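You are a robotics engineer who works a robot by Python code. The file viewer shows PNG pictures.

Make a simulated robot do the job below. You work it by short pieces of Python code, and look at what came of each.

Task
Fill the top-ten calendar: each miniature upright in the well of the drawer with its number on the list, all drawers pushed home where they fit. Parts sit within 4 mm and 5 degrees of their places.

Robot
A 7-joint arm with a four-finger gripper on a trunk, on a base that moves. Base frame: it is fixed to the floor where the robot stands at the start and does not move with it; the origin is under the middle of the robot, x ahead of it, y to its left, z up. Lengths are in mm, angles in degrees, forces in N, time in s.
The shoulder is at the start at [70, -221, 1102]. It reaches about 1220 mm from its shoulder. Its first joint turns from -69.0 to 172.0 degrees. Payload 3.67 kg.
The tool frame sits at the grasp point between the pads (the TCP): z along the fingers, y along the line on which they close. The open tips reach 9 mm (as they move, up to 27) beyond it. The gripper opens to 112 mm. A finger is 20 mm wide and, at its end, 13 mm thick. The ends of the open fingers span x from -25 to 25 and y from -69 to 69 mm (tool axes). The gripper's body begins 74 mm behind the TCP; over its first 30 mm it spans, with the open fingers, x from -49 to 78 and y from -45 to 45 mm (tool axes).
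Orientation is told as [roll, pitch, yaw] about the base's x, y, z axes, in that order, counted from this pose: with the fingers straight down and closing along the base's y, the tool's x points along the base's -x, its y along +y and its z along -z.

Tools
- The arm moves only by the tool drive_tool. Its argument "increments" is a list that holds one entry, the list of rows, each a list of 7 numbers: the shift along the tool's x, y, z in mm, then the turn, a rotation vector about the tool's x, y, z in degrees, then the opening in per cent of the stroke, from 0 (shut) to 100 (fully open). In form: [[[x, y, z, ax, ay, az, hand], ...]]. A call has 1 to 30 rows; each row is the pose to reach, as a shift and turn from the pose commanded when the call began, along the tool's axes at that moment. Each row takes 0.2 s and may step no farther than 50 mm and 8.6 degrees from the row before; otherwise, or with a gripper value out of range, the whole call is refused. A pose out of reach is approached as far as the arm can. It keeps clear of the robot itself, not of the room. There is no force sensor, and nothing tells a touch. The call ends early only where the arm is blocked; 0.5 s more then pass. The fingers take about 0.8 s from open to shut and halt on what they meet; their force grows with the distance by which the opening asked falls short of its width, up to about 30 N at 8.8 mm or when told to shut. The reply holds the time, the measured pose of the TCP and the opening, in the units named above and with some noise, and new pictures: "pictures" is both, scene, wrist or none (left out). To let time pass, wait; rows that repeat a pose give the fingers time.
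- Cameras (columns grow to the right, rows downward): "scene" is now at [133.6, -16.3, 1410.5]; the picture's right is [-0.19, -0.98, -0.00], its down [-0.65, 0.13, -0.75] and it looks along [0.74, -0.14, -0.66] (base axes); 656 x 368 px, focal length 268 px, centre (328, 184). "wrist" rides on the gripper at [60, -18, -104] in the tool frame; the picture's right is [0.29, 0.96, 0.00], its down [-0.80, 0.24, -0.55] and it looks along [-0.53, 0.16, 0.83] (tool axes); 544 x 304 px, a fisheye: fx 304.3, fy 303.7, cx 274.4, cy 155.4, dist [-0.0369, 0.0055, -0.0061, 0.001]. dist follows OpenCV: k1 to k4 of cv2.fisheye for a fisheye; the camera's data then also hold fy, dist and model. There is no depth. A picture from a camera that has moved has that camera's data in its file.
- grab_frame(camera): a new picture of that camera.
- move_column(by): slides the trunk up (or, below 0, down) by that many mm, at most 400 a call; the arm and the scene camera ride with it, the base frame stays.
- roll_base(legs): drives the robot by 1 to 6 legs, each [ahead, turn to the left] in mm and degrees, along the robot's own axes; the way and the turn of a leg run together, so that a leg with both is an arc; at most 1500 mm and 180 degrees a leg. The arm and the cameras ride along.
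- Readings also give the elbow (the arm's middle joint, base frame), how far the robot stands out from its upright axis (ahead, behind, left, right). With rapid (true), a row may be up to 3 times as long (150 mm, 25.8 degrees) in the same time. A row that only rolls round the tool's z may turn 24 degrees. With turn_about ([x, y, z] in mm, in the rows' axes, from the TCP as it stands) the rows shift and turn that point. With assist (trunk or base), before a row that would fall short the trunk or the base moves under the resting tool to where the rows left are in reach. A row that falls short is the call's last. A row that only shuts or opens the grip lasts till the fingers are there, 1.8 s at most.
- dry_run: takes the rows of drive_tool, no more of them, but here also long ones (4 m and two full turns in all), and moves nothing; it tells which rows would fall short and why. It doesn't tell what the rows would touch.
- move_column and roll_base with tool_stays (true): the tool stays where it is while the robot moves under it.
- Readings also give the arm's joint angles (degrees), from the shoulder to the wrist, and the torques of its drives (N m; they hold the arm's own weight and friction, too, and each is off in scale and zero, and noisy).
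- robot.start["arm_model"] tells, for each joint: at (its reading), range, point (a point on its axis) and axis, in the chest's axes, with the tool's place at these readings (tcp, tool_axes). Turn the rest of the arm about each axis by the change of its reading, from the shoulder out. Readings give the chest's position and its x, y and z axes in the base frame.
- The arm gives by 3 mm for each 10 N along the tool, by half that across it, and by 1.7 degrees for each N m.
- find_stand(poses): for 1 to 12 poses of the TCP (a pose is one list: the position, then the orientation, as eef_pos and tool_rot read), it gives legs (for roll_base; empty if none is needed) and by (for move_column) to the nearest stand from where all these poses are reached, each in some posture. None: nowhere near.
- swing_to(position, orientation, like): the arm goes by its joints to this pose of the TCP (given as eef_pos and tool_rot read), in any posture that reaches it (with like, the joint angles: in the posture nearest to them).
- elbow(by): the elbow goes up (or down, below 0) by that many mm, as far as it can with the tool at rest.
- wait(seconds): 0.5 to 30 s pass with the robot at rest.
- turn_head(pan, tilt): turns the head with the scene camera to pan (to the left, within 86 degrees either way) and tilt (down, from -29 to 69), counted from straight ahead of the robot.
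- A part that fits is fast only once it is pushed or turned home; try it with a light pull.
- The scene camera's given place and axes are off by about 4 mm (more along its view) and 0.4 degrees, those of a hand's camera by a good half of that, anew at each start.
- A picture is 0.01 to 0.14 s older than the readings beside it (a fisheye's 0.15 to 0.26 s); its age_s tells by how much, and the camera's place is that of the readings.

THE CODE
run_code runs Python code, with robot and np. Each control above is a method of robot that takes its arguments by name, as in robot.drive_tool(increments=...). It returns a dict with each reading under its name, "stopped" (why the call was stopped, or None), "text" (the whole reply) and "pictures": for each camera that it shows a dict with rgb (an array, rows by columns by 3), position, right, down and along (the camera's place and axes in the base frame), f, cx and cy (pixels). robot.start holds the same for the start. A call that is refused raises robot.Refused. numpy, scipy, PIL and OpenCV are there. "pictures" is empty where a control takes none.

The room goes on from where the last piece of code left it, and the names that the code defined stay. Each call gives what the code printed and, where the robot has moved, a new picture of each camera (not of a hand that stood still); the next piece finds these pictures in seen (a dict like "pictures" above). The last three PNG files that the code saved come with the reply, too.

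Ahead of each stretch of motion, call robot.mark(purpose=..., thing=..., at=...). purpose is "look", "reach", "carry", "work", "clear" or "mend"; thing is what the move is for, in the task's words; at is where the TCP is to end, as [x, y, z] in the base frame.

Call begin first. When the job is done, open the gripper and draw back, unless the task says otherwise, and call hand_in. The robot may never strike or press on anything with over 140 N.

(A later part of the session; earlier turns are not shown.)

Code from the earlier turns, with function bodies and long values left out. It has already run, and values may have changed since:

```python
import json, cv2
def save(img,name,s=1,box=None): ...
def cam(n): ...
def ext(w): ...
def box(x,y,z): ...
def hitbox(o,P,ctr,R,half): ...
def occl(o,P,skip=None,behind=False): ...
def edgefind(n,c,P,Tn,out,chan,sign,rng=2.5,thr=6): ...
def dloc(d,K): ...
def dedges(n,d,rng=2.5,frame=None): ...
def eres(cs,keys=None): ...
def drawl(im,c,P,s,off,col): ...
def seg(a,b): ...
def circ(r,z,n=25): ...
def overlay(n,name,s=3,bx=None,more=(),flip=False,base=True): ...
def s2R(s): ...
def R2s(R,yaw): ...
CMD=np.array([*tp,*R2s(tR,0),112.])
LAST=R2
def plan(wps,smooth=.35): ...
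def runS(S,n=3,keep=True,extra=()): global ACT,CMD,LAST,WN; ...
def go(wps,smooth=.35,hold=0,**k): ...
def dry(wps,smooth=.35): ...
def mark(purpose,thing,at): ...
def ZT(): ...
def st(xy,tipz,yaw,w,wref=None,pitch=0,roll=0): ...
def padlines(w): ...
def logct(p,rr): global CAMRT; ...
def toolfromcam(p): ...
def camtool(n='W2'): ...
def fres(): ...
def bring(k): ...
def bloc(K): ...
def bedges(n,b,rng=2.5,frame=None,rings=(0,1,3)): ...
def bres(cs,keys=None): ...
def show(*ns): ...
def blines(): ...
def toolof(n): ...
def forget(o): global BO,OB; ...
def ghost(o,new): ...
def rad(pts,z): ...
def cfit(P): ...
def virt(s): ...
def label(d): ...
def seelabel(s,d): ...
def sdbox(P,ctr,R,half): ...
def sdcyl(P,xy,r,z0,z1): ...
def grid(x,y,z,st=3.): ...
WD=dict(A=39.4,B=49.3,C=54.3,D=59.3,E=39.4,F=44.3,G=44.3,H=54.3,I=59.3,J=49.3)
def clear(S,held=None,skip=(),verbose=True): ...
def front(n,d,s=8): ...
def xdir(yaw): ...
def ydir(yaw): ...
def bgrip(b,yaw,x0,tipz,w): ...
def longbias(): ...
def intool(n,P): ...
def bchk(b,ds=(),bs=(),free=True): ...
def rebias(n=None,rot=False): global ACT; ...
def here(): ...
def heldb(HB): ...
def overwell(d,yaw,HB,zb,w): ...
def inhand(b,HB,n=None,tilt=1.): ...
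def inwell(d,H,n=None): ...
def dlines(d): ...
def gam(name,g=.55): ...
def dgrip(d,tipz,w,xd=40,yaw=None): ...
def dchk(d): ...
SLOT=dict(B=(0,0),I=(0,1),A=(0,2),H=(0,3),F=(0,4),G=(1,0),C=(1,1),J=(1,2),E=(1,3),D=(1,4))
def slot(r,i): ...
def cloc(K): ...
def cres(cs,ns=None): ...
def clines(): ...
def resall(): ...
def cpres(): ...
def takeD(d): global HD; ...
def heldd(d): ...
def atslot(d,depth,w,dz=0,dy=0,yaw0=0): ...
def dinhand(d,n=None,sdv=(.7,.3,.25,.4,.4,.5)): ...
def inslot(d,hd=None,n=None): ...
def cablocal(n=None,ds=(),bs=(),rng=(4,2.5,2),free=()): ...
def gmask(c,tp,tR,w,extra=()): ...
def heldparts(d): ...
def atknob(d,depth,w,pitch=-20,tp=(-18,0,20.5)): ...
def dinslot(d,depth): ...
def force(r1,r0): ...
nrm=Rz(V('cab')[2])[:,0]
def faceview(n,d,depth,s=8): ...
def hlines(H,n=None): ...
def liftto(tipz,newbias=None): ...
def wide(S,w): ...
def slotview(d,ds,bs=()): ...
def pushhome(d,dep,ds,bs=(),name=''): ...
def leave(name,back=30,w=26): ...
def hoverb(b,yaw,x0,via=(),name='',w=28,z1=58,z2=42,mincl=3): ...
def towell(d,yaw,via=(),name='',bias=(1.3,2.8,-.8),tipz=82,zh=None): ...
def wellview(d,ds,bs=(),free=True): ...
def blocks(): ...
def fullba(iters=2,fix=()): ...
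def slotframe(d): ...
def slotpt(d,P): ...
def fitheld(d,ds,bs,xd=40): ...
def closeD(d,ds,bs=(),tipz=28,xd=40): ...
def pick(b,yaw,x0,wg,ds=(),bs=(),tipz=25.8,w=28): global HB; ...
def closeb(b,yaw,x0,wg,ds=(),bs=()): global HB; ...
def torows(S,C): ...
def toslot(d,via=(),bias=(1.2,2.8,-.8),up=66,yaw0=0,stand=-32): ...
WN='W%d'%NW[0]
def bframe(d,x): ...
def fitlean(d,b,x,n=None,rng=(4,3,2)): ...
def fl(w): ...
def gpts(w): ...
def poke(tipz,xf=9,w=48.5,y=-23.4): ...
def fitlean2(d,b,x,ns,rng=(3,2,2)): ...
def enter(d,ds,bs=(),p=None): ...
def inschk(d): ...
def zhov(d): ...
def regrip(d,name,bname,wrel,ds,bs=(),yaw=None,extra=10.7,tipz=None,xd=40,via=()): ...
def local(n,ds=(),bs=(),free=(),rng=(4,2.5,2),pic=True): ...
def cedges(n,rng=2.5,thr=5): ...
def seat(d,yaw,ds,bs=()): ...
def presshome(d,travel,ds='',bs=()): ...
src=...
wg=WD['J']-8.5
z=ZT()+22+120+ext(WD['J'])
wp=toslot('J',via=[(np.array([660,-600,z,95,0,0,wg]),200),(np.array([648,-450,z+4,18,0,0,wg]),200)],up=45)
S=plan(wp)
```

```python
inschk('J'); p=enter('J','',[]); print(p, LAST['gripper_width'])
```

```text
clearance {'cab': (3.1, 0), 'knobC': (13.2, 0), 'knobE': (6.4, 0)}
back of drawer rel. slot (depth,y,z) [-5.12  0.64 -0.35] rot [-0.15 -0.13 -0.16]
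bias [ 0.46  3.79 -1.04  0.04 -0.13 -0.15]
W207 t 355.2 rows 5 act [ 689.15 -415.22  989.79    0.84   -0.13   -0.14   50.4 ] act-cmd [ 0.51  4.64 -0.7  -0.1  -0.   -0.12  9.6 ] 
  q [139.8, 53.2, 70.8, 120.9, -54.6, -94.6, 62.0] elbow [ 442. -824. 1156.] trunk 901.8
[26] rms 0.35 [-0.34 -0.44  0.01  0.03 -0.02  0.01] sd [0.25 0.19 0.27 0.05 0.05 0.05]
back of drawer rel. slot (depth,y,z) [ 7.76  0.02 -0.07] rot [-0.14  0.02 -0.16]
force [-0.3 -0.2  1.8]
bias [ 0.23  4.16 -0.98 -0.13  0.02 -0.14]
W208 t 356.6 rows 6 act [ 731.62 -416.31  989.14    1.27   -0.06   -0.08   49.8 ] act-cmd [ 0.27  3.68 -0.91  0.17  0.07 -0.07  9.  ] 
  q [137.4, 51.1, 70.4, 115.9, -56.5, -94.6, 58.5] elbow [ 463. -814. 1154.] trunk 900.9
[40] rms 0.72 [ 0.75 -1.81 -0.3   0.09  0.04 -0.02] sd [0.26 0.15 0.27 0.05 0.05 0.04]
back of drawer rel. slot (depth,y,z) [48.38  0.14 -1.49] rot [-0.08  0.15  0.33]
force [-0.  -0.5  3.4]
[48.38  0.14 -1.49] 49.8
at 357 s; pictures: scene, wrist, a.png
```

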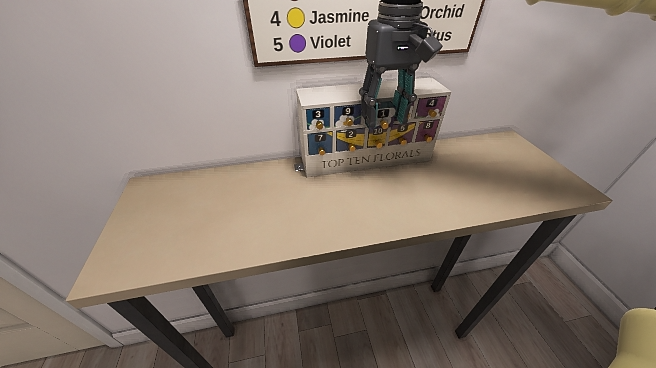

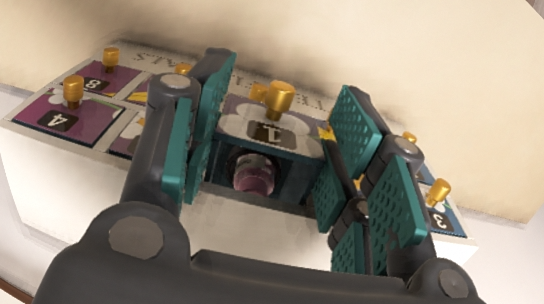

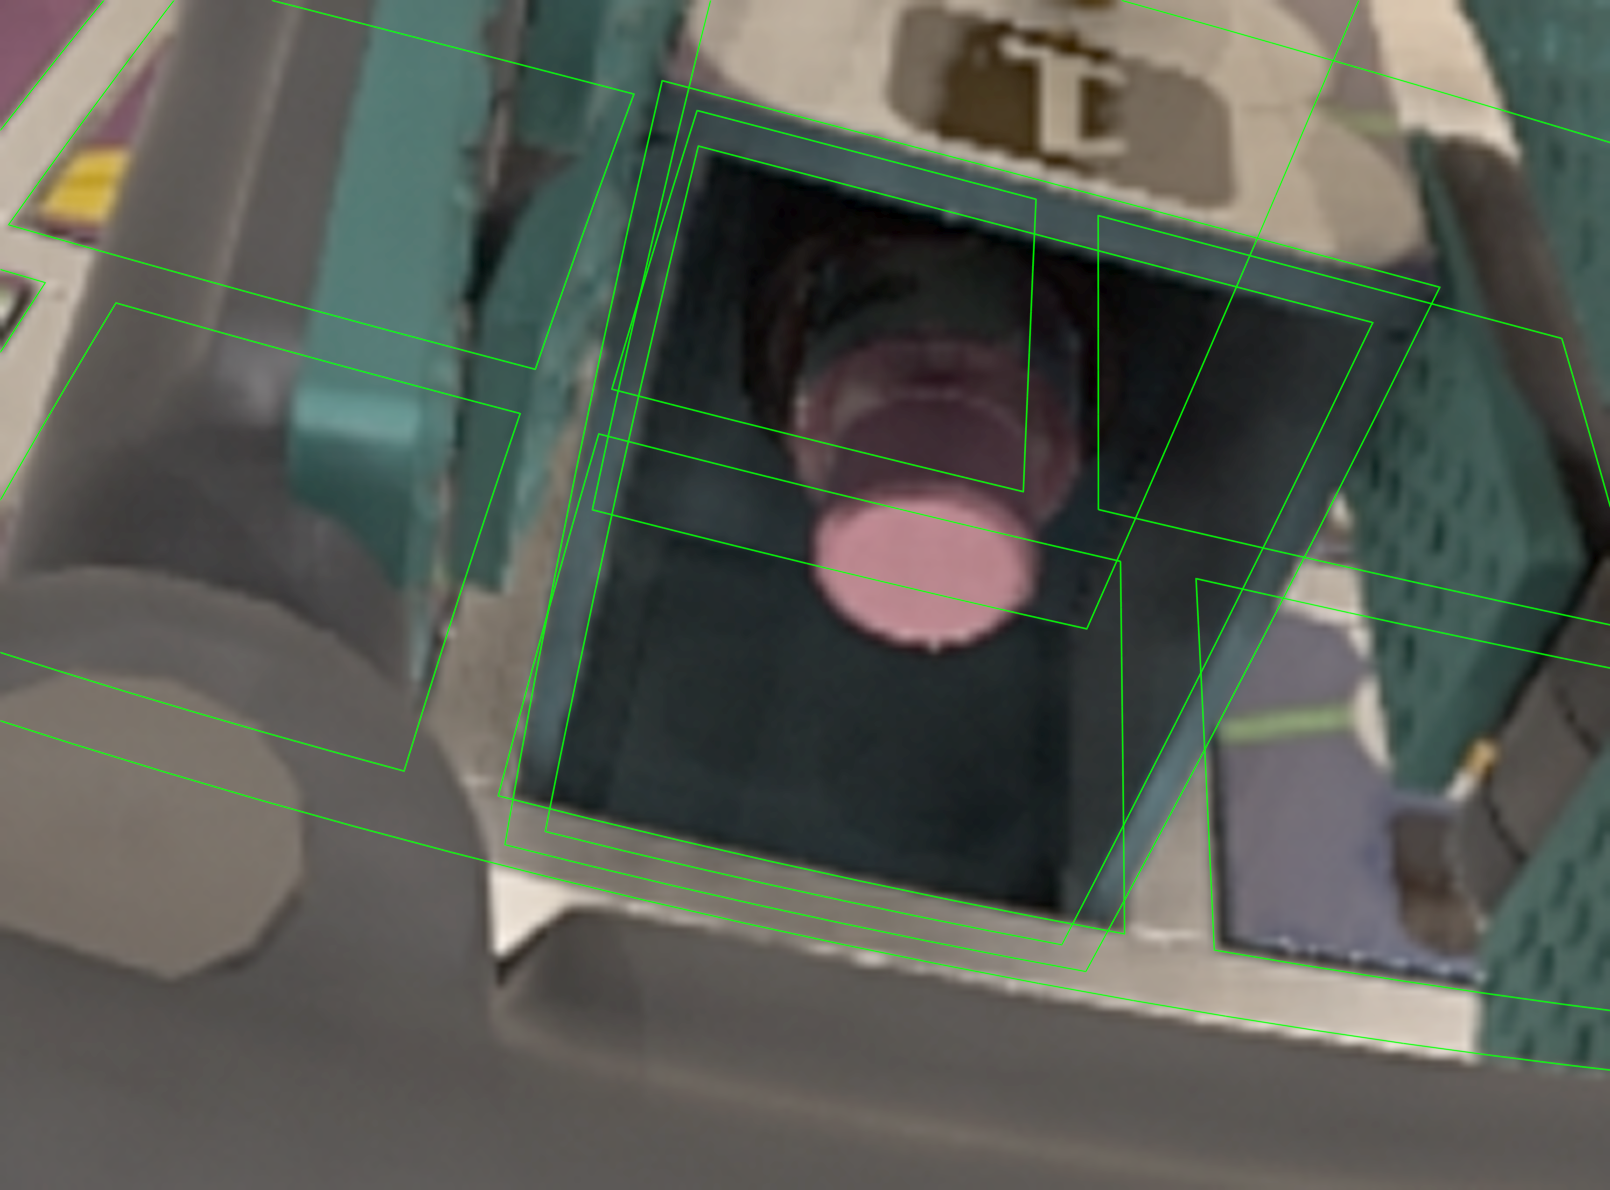

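```python
overlay(WN,'b.png',3,more=clines() if 'clines' in globals() else [])
```

```text
at 357 s; pictures: b.png
```

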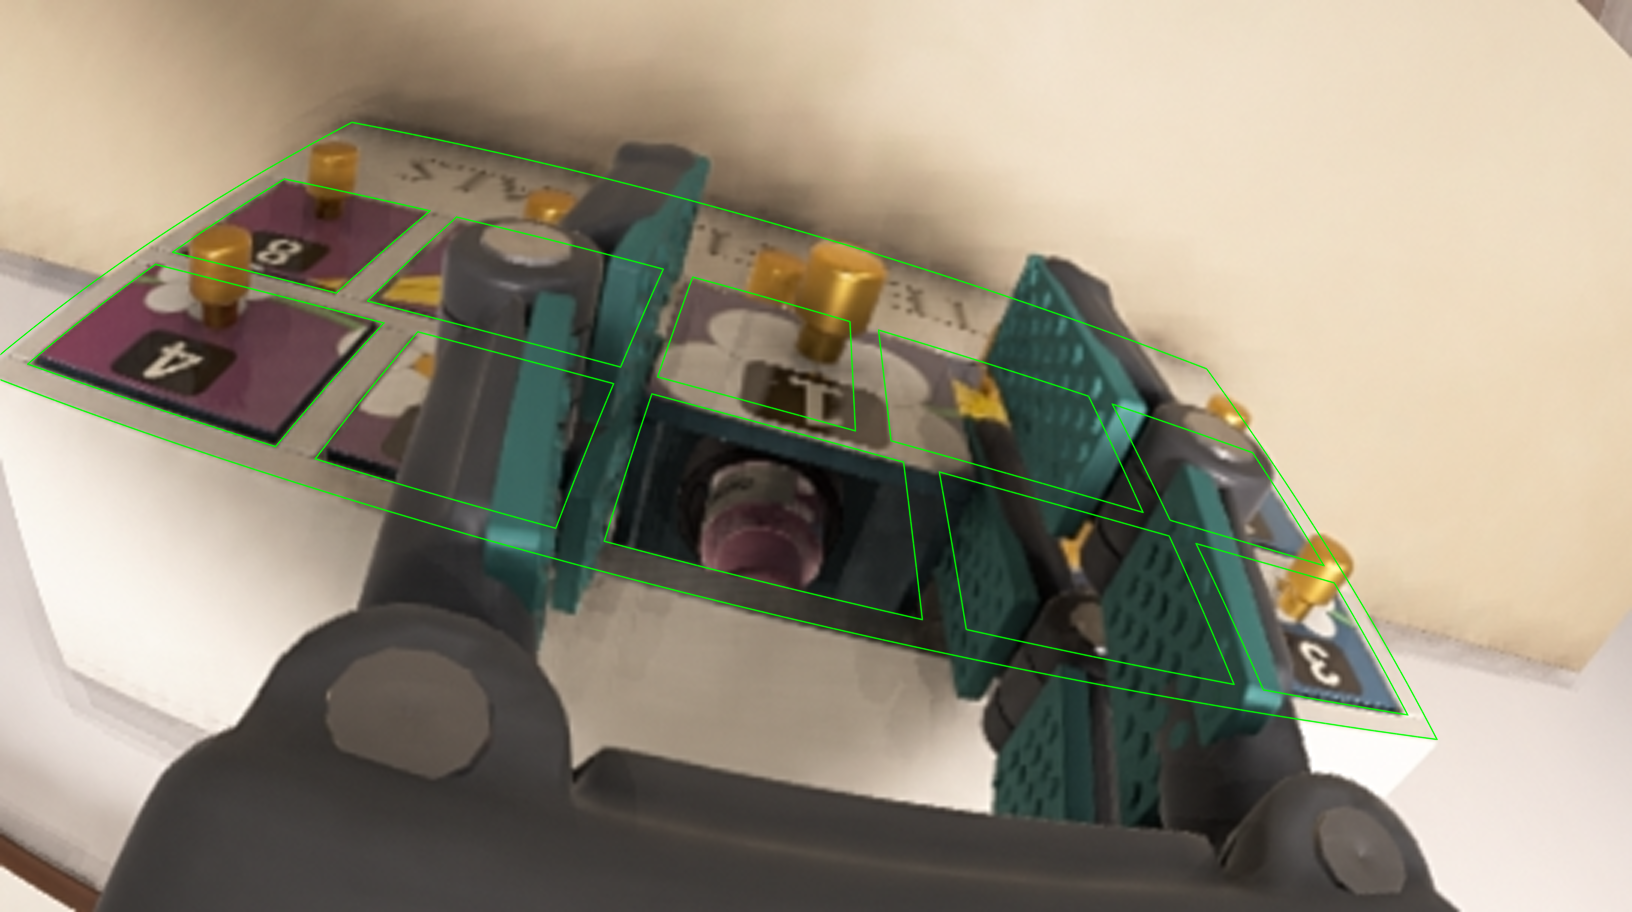

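```python
exec(src.replace("min(5.5,F[0]*.36+.9)","min(6.2,F[0]*.38+.9)"))
pushhome2('J',49.0,'',[],name='1'); print(LAST['gripper_width'])
```

```text
bias [-1.73  3.89 -1.76  0.21  0.16 -0.08]
W209 t 357.4 rows 1 act [ 730.41 -416.97  989.26    1.34   -0.18   -0.11   57.1 ] act-cmd [-0.94  3.02 -0.79  0.13 -0.06 -0.1  -0.2 ] 
  q [137.5, 51.2, 70.3, 116.1, -56.5, -94.5, 58.5] elbow [ 464. -816. 1153.] trunk 900.9
clearance {'cab': (8.7, 0), 'knobC': (12.3, 1), 'knobE': (5.1, 1)}
clearance {'cab': (2.9, 0), 'knobE': (24.0, 0)}
W210 t 358.9 rows 6 act [ 699.79 -415.17  968.03    0.23  -20.03    0.31   25.4 ] act-cmd [-0.7   4.76 -1.3   0.01 -0.03  0.31  0.4 ] 
  q [141.3, 57.6, 70.8, 130.7, -72.4, -84.7, 68.1] elbow [ 417. -850. 1134.] trunk 900.9
[65] rms 0.6 [ 0.32 -0.2  -0.39  0.02  0.01 -0.03] sd [0.21 0.16 0.2  0.05 0.04 0.04]
knob in tool [-17.37  -1.14  20.76]
knob colour [125.75  88.85  33.89]
bias [-1.24  4.96 -1.3   0.05 -0.01  0.28]
W211 t 361.2 rows 8 act [ 727.22 -416.72  969.23    0.22  -19.5     0.15   12.8 ] act-cmd [-5.78  2.97 -0.11  0.    0.5   0.15 10.8 ] 
  q [140.3, 55.9, 69.5, 127.2, -73.0, -83.8, 66.0] elbow [ 429. -840. 1137.] trunk 901.5
[77] rms 0.3 [ 0.58 -0.91 -0.5   0.04  0.05  0.01] sd [0.18 0.14 0.14 0.05 0.04 0.04]
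press [13.2  1.8  3.5]
W212 t 361.7 rows 2 act [ 726.13 -414.14  968.77    0.21  -20.07    0.19   12.8 ] act-cmd [-0.95  5.6  -0.57 -0.01 -0.07  0.19 10.8 ] 
  q [140.6, 56.0, 69.4, 127.7, -73.4, -83.6, 66.3] elbow [ 427. -840. 1139.] trunk 900.9
[78] rms 0.46 [-1.51 -0.08  0.7   0.03 -0.11  0.02] sd [0.18 0.14 0.14 0.05 0.04 0.04]
pull [0.5 0.7 2.8]
12.8
at 362 s; pictures: scene, wrist, b.png, a.png
```

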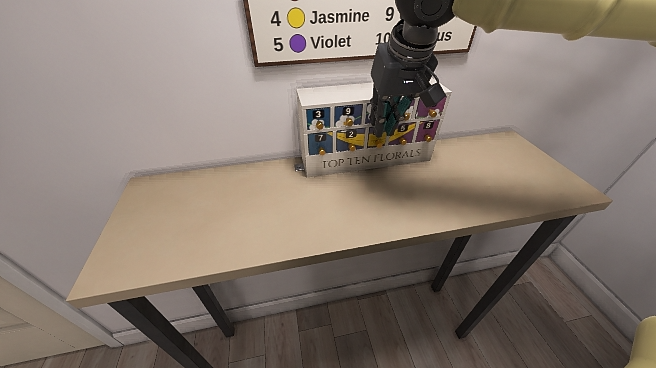

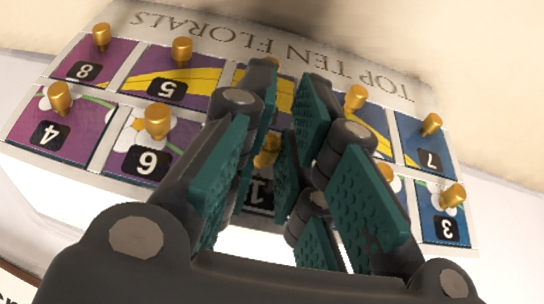

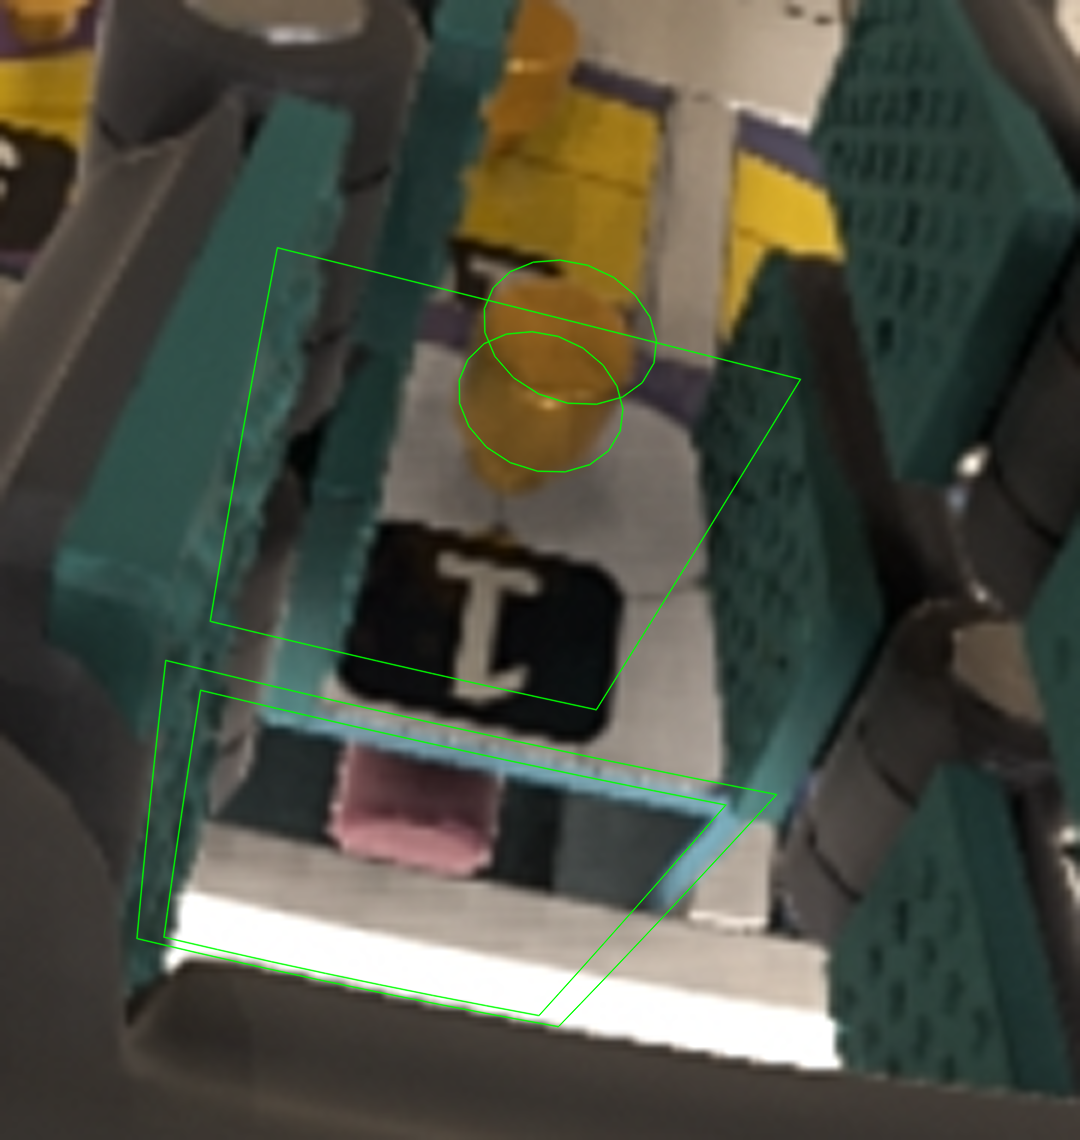

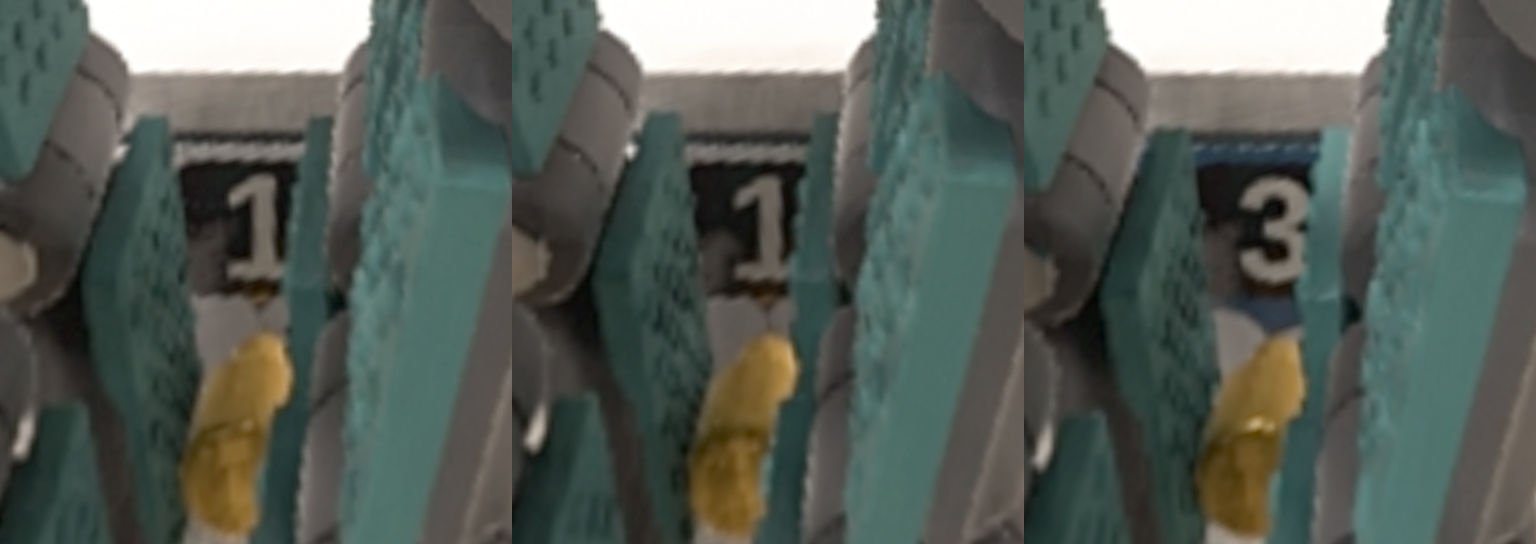

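```python
r1=LAST; s=CMD.copy(); s[:3]-=.7*nrm; runS(np.array([s,s])); cablocal(); print('pull',force(LAST,r1))
fv=[faceview(n,'J',74) for n in ('W211',WN)]+[faceview('W156','G',74)]; save(np.hstack(fv),'a.png')
rebias(); b0=here(); b0[6]=26; b0[:3]-=30*nrm; b0[2]+=8
end=np.array([612,-535,1005,8,-20,0,111.])
wp=[(b0,100),(end,180)]; clear(plan(wp)); dry(wp)
```

```text
W213 t 362.2 rows 2 act [ 726.66 -415.71  968.16    0.23  -20.12    0.29   12.8 ] act-cmd [ 0.29  4.02 -1.17  0.01 -0.12  0.29 10.8 ] 
  q [140.6, 56.2, 69.4, 127.8, -73.4, -83.5, 66.3] elbow [ 426. -843. 1141.] trunk 900.9
[76] rms 0.37 [ 0.32  0.2   0.19  0.01  0.   -0.05] sd [0.18 0.14 0.14 0.05 0.04 0.04]
pull [-1.4 -1.2 -2.3]
bias [ 0.44  4.41 -1.19  0.06 -0.11  0.24]
clearance {'cab': (6.4, 0), 'knobJ': (-4.4, 0), 'knobE': (18.6, 1)}
8 rows
every row is in reach
at 362 s; pictures: scene, wrist, a.png
```

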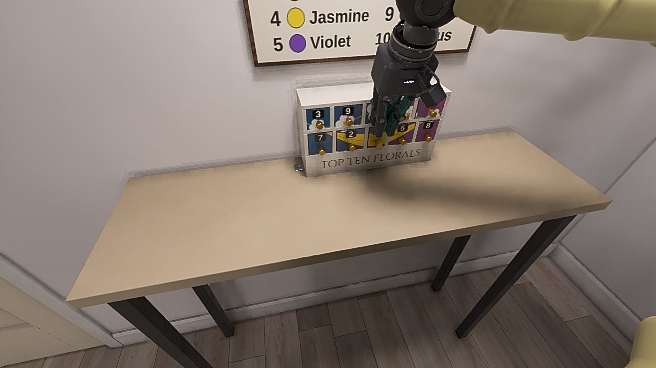

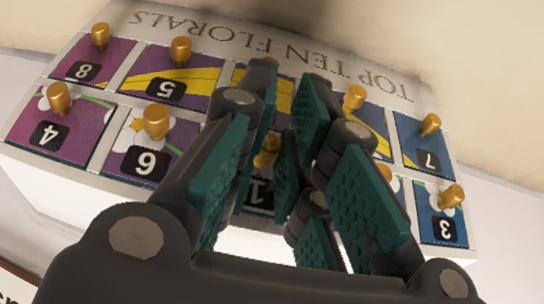

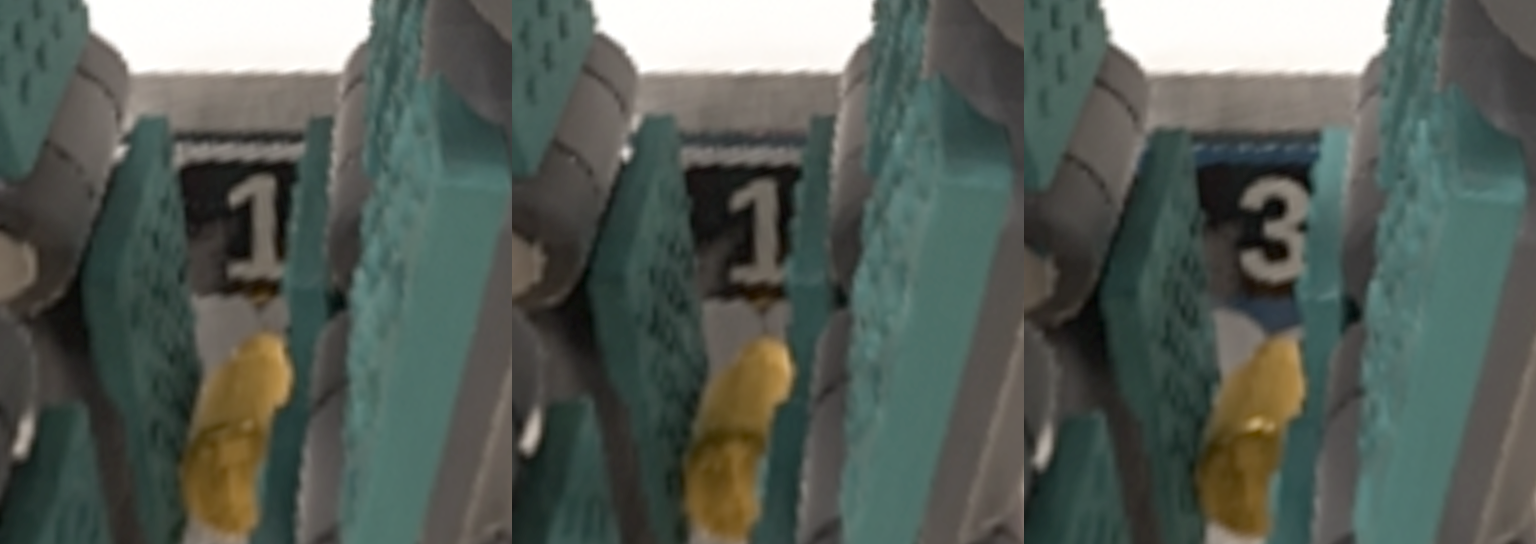

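```python
b=leave('1'); wp=[(b,100),(end,180)]
c=clear(plan(wp)); assert min(v[0] for v in c.values())>3
mark('clear','calendar',end); go(wp)
cablocal()
overlay(WN,'b.png',3,more=clines())
ds=sorted(SLOT,key=lambda d:(-SLOT[d][0],SLOT[d][1])); print([(d,SLOT[d]) for d in ds])
T=[cv2.resize(faceview(WN,d,74),None,fx=.6,fy=.6,interpolation=cv2.INTER_AREA) for d in ds]
save(np.vstack([np.hstack(T[:5]),np.hstack(T[5:])]),'a.png')
sp=robot.grab_frame(camera='scene')['pictures']['scene']['rgb']
save(cv2.resize(sp[0:200,230:500],None,fx=5,fy=5,interpolation=cv2.INTER_CUBIC),'c.png')
```

```text
bias [ 0.44  4.41 -1.19  0.06 -0.11  0.24]
W214 t 362.8 rows 1 act [ 726.11 -415.53  967.75    0.16  -20.1     0.32   26.  ] act-cmd [-0.27  4.21 -1.59 -0.06 -0.1   0.32  0.  ] 
  q [140.6, 56.1, 69.4, 127.9, -73.4, -83.5, 66.4] elbow [ 426. -843. 1141.] trunk 900.9
clearance {'cab': (5.2, 0), 'knobE': (17.0, 1), 'knobJ': (5.4, 0)}
W215 t 365.0 rows 8 act [ 609.73 -538.75 1004.87    7.65  -20.33    0.19  111.2 ] act-cmd [-1.07  0.66 -1.31 -0.25 -0.33  0.19  0.2 ] 
  q [150.7, 76.9, 72.8, 134.5, -66.1, -97.0, 49.8] elbow [ 300. -927. 1031.] trunk 902.7
[120] rms 0.37 [ 0.95  0.46 -0.17 -0.03  0.08 -0.02] sd [0.23 0.23 0.3  0.04 0.04 0.04]
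[('G', (1, 0)), ('C', (1, 1)), ('J', (1, 2)), ('E', (1, 3)), ('D', (1, 4)), ('B', (0, 0)), ('I', (0, 1)), ('A', (0, 2)), ('H', (0, 3)), ('F', (0, 4))]
at 365 s; pictures: scene, wrist, b.png, a.png, c.png
```

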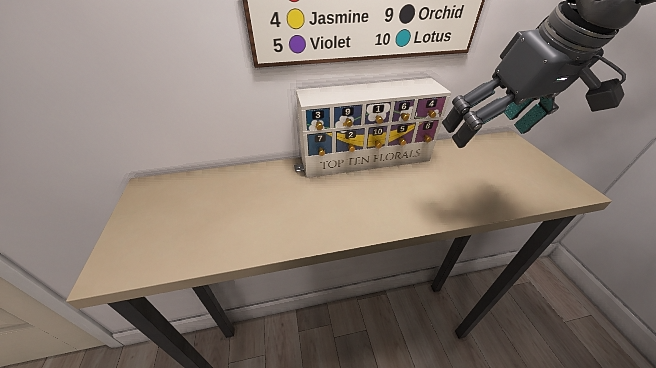

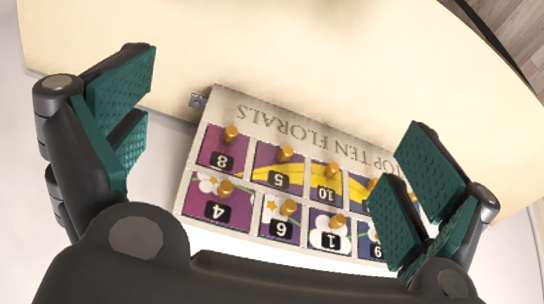

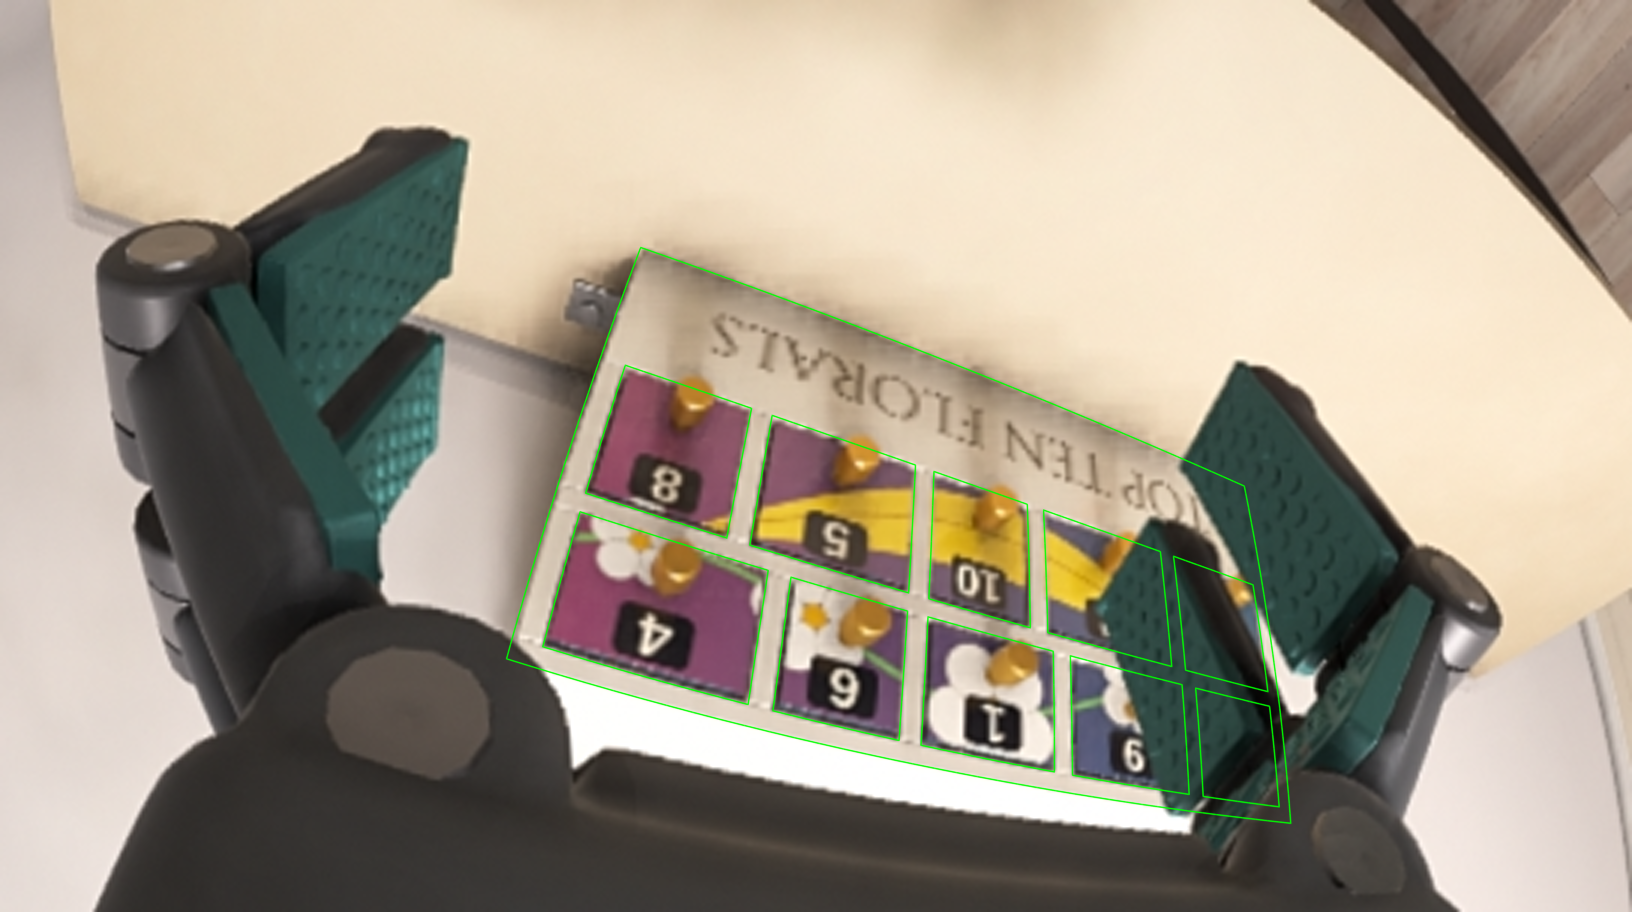

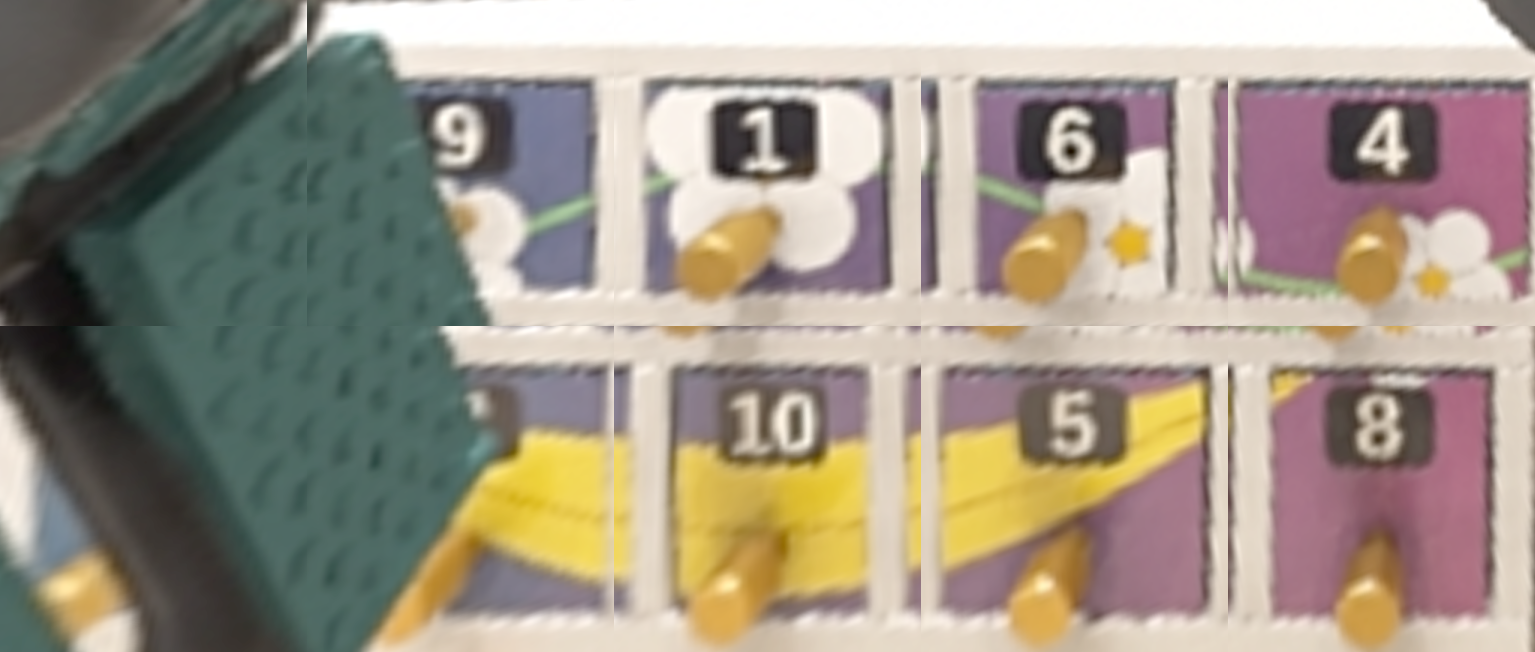

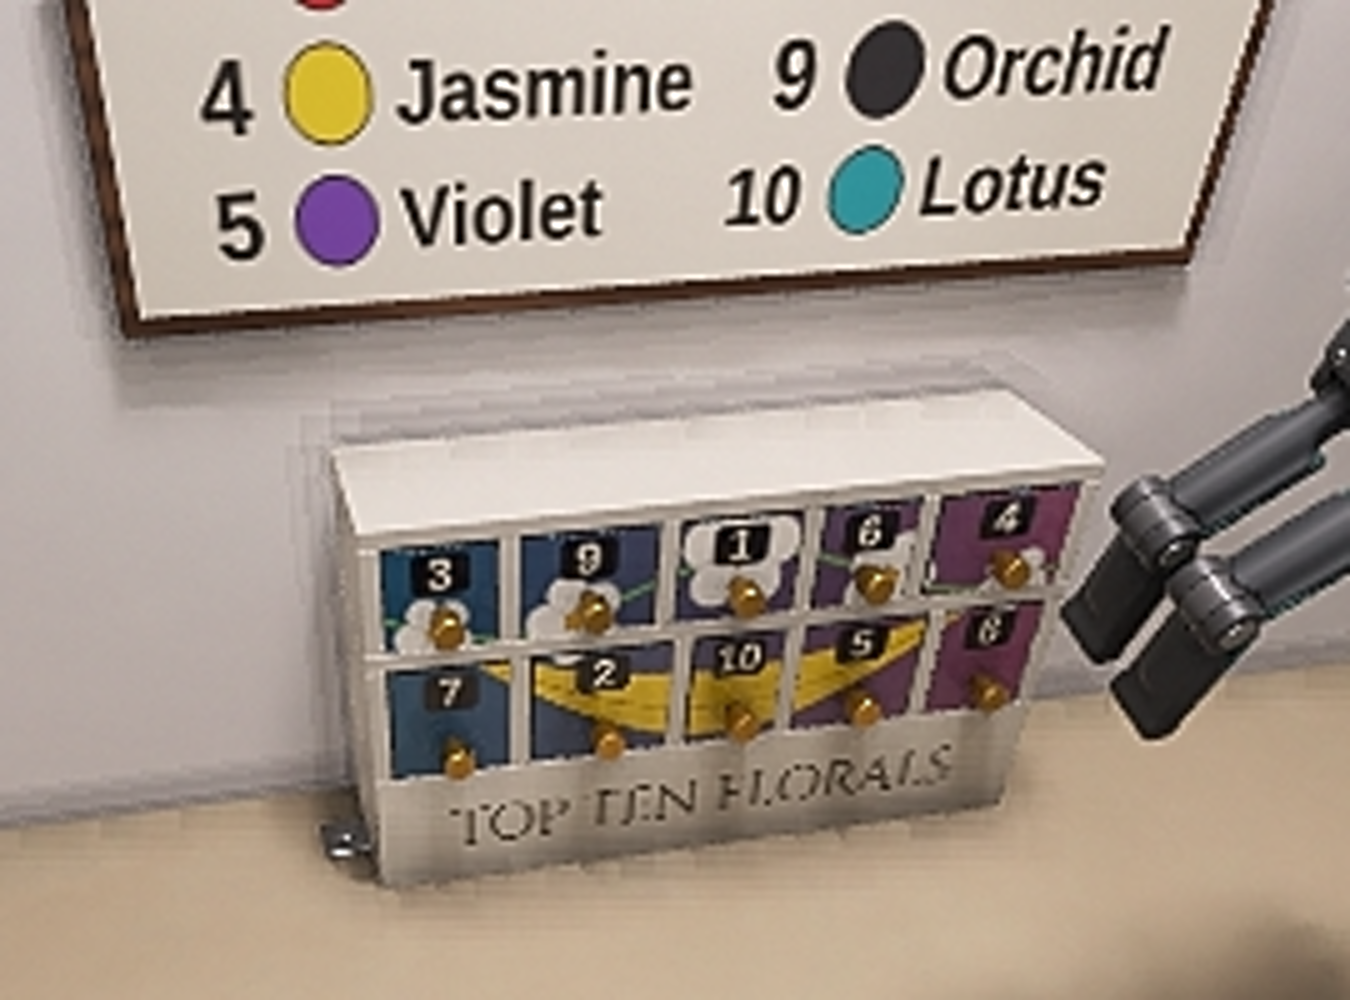

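```python
T=[faceview(n,d,74) for n,d in (('W213','G'),('W196','C'),('W213','D'),('W213','B'),('W196','I'),('W213','H'))]
im=np.vstack([np.hstack(T[:3]),np.hstack(T[3:])]).copy()
H=T[0].shape[0]
cv2.line(im,(0,163),(im.shape[1],163),(0,255,0),1); cv2.line(im,(0,H+100),(im.shape[1],H+100),(0,255,0),1)
save(im,'a.png'); print(LAST['gripper_width'])
```

```text
111.2
at 365 s; pictures: a.png
```

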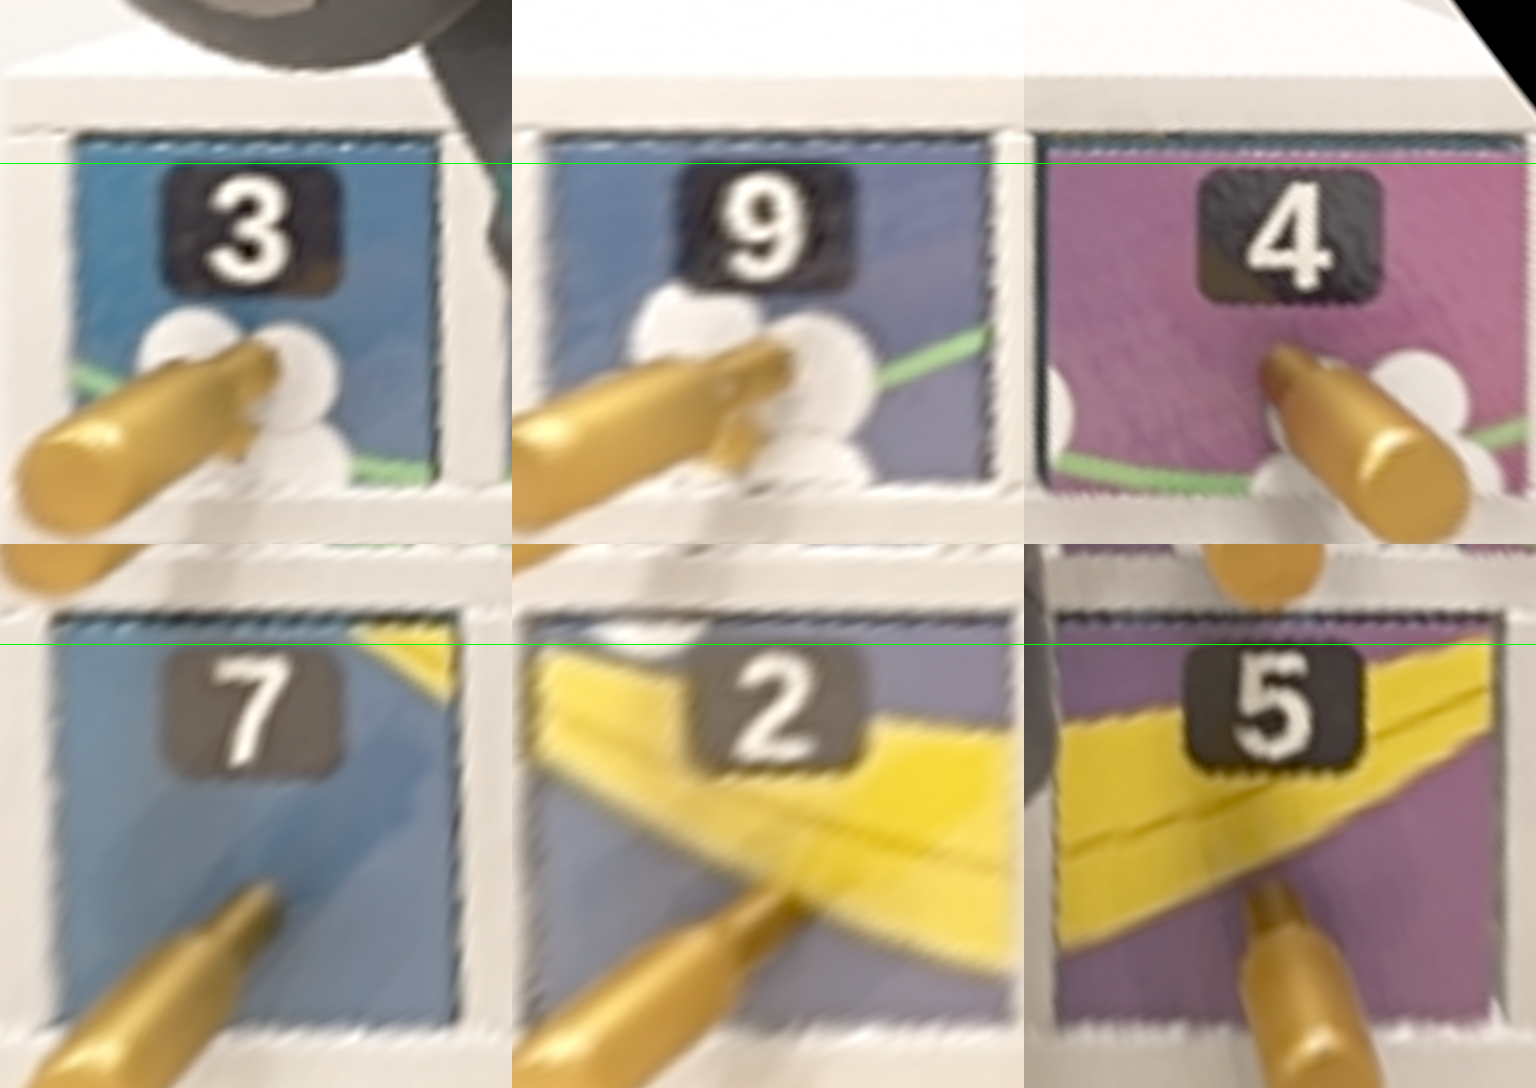

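```python
from scipy import ndimage as ndi
def lab(n,d):
    im=faceview(n,d,74).astype(float).max(2); 
    y0=163 if SLOT[d][0]==1 else 100
    g=ndi.gaussian_filter(im,2)
    def edge(prof,c,sign,r=22):
        dp=np.gradient(prof)*sign; i=c-r+np.argmax(dp[c-r:c+r]); w=np.clip(dp[i-5:i+6],0,None)**2
        return (w@np.arange(i-5,i+6))/w.sum(),dp[i]
    cols=np.r_[190:205,307:322]; pv=np.median(g[:,cols],1); ph=np.median(g[y0+35:y0+100],0)
    bot=edge(pv,y0+134,1,18); top=edge(pv,y0+3,-1,12); L=edge(ph,165,-1); Rr=edge(ph,347,1)
    c=cam(n); P=slotpt(d,[0,0,35]); v=(c['position'] if 'position' in c else c['p'])-P
    return (L[0]+Rr[0])/2-256,top[0]-y0,bot[0]-y0,Rr[0]-L[0],min(L[1],Rr[1],top[1],bot[1]),v
print(cam('W215').keys())
NM=dict(G=3,C=9,J=1,E=6,D=4,B=7,I=2,A=10,H=5,F=8)
```

```text
dict_keys(['position', 'right', 'down', 'along', 'f', 'cx', 'cy', 'fy', 'dist', 'model', 'age_s', 'rgb', 'sd', 'w'])
at 365 s; pictures: none, as the robot has not moved
```

```python
def camT(n):
    tp,tR=toolof(n); return tp+tR@np.array([60,-18,-104.])
for d in ds:
    print('drawer',NM[d])
    for i in (178,179,193,194,195,196,197,206,207,208,209,210,211,212,213,214,215):
        n='W%d'%i
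        if d=='D' and i<194 or d=='J' and i<211: continue
        try:
            if i in(179,197,209,214) and d==ds[0]:
                import io,contextlib
                with contextlib.redirect_stdout(io.StringIO()): cablocal(n)
            u,t,b_,wd,q,_=lab(n,d); v=camT(n)-slotpt(d,[0,0,35])
            if abs(wd-183)<7 and abs(b_-t-133)<7 and q>2:
                print('  ',n,'du %.1f top %.1f bot %.1f  tan az %.2f tan el %.2f  q %.1f -> proud(v) %.2f'%(u,t,b_,v[1]/-v[0],v[2]/-v[0],q,((t+b_)/2-66)/8/(v[2]/-v[0])))
        except Exception as e: print(n,e)
```

```text
drawer 3
   W195 du -13.2 top -3.9 bot 136.0  tan az -2.06 tan el 0.57  q 2.5 -> proud(v) 0.01
   W211 du -3.0 top -0.9 bot 138.3  tan az -1.13 tan el 0.58  q 5.3 -> proud(v) 0.57
   W212 du -12.9 top 0.8 bot 138.9  tan az -1.12 tan el 0.57  q 5.0 -> proud(v) 0.85
   W214 du -4.6 top -2.7 bot 136.6  tan az -1.11 tan el 0.56  q 5.0 -> proud(v) 0.22
drawer 9
   W178 du -2.2 top -1.6 bot 132.8  tan az -1.07 tan el 0.55  q 5.2 -> proud(v) -0.09
   W179 du -2.4 top -3.3 bot 133.2  tan az -1.06 tan el 0.54  q 5.0 -> proud(v) -0.24
   W193 du -1.8 top -2.4 bot 132.8  tan az -1.28 tan el 0.47  q 4.2 -> proud(v) -0.21
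   W194 du -1.0 top -3.0 bot 132.2  tan az -1.58 tan el 0.58  q 3.8 -> proud(v) -0.30
   W195 du -4.0 top -2.9 bot 132.2  tan az -1.57 tan el 0.57  q 3.7 -> proud(v) -0.29
   W196 du -0.9 top -4.3 bot 131.0  tan az -1.56 tan el 0.56  q 3.9 -> proud(v) -0.59
   W197 du -3.8 top -3.1 bot 133.1  tan az -1.54 tan el 0.55  q 3.9 -> proud(v) -0.23
drawer 1
   W214 du -3.2 top 2.5 bot 138.4  tan az -0.14 tan el 0.56  q 9.4 -> proud(v) 0.99
   W215 du -5.7 top 4.8 bot 132.5  tan az -0.64 tan el 0.45  q 9.5 -> proud(v) 0.73
drawer 6
   W179 du -1.1 top 6.3 bot 143.9  tan az -0.15 tan el 0.54  q 4.3 -> proud(v) 2.11
   W211 du 4.3 top 4.7 bot 141.8  tan az 0.28 tan el 0.58  q 8.0 -> proud(v) 1.57
   W212 du 1.2 top 4.4 bot 142.6  tan az 0.29 tan el 0.57  q 5.3 -> proud(v) 1.65
   W213 du 1.6 top 4.6 bot 142.0  tan az 0.29 tan el 0.56  q 7.5 -> proud(v) 1.63
   W214 du -0.3 top 3.9 bot 142.3  tan az 0.29 tan el 0.56  q 2.1 -> proud(v) 1.60
   W215 du -5.5 top 3.6 bot 140.2  tan az -0.41 tan el 0.45  q 5.7 -> proud(v) 1.64
drawer 4
   W197 du 8.0 top 5.9 bot 143.0  tan az -0.15 tan el 0.55  q 4.1 -> proud(v) 1.93
   W206 du 8.9 top 8.3 bot 143.4  tan az 0.66 tan el 0.82  q 5.1 -> proud(v) 1.51
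   W207 du 9.0 top 8.9 bot 144.1  tan az 0.72 tan el 0.90  q 4.6 -> proud(v) 1.45
   W208 du 11.0 top 10.1 bot 147.0  tan az 1.04 tan el 1.30  q 3.6 -> proud(v) 1.21
   W209 du 9.7 top 12.6 bot 148.1  tan az 1.04 tan el 1.31  q 3.7 -> proud(v) 1.36
   W210 du 8.5 top 4.1 bot 139.8  tan az 0.62 tan el 0.46  q 7.2 -> proud(v) 1.61
   W211 du 8.8 top 4.2 bot 140.5  tan az 0.75 tan el 0.57  q 7.5 -> proud(v) 1.38
   W212 du 11.5 top 4.6 bot 141.7  tan az 0.76 tan el 0.56  q 7.0 -> proud(v) 1.58
   W213 du 10.1 top 5.0 bot 141.2  tan az 0.76 tan el 0.56  q 6.7 -> proud(v) 1.58
   W214 du 9.7 top 5.0 bot 141.9  tan az 0.75 tan el 0.55  q 7.1 -> proud(v) 1.68
   W215 du 3.3 top 7.0 bot 139.2  tan az -0.16 tan el 0.45  q 5.2 -> proud(v) 2.00
drawer 7
   W179 du -3.9 top 0.7 bot 139.9  tan az -1.51 tan el 1.02  q 2.8 -> proud(v) 0.52
code186:8: RuntimeWarning: invalid value encountered in scalar divide
  return (w@np.arange(i-5,i+6))/w.sum(),dp[i]
   W213 du -4.1 top -2.1 bot 137.5  tan az -1.10 tan el 1.05  q 2.6 -> proud(v) 0.20
   W214 du -3.5 top -1.9 bot 137.5  tan az -1.09 tan el 1.04  q 2.6 -> proud(v) 0.21
drawer 2
   W178 du 9.8 top -8.4 bot 130.5  tan az -1.01 tan el 1.03  q 4.0 -> proud(v) -0.60
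   W179 du 8.1 top -7.7 bot 132.0  tan az -1.00 tan el 1.02  q 3.7 -> proud(v) -0.48
   W193 du 9.1 top -5.0 bot 131.0  tan az -1.23 tan el 0.87  q 2.2 -> proud(v) -0.44
   W194 du 12.0 top -8.5 bot 129.1  tan az -1.52 tan el 1.07  q 3.0 -> proud(v) -0.66
   W195 du 12.6 top -9.0 bot 126.4  tan az -1.51 tan el 1.06  q 2.8 -> proud(v) -0.86
drawer 10
   W194 du 7.1 top -4.6 bot 129.9  tan az -1.03 tan el 1.07  q 2.6 -> proud(v) -0.39
   W195 du 8.3 top -6.8 bot 127.2  tan az -1.03 tan el 1.06  q 2.4 -> proud(v) -0.68
   W196 du 9.2 top -4.8 bot 130.0  tan az -1.02 tan el 1.05  q 2.7 -> proud(v) -0.40
   W197 du 8.7 top -2.5 bot 134.4  tan az -1.01 tan el 1.03  q 2.7 -> proud(v) -0.00
drawer 5
   W210 du -3.7 top -4.8 bot 130.0  tan az 0.28 tan el 0.86  q 4.6 -> proud(v) -0.49
   W211 du -5.6 top -4.7 bot 128.9  tan az 0.34 tan el 1.06  q 4.3 -> proud(v) -0.46
   W212 du -6.8 top -5.4 bot 127.3  tan az 0.35 tan el 1.05  q 4.3 -> proud(v) -0.60
   W213 du -6.0 top -4.5 bot 129.2  tan az 0.34 tan el 1.04  q 4.4 -> proud(v) -0.43
   W214 du -5.1 top -5.5 bot 127.8  tan az 0.34 tan el 1.03  q 5.0 -> proud(v) -0.59
   W215 du -4.6 top -1.8 bot 134.6  tan az -0.38 tan el 0.70  q 2.6 -> proud(v) 0.07
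drawer 8
   W178 du -3.4 top -0.5 bot 133.9  tan az 0.38 tan el 1.02  q 5.3 -> proud(v) 0.08
   W179 du -3.0 top 2.0 bot 136.9  tan az 0.37 tan el 1.01  q 5.3 -> proud(v) 0.43
   W206 du -4.5 top 0.0 bot 131.3  tan az 0.71 tan el 1.23  q 3.5 -> proud(v) -0.03
   W210 du -4.5 top -1.2 bot 132.2  tan az 0.67 tan el 0.86  q 4.1 -> proud(v) -0.07
   W211 du -4.3 top -4.5 bot 134.8  tan az 0.81 tan el 1.06  q 4.2 -> proud(v) -0.10
   W212 du -4.6 top -4.7 bot 131.5  tan az 0.82 tan el 1.05  q 4.0 -> proud(v) -0.31
   W213 du -4.7 top -3.1 bot 133.3  tan az 0.81 tan el 1.04  q 3.8 -> proud(v) -0.11
   W214 du -4.1 top -1.3 bot 133.8  tan az 0.81 tan el 1.03  q 3.8 -> proud(v) 0.03
   W215 du -3.6 top 0.8 bot 134.9  tan az -0.13 tan el 0.70  q 3.2 -> proud(v) 0.34
at 365 s; pictures: none, as the robot has not moved
```

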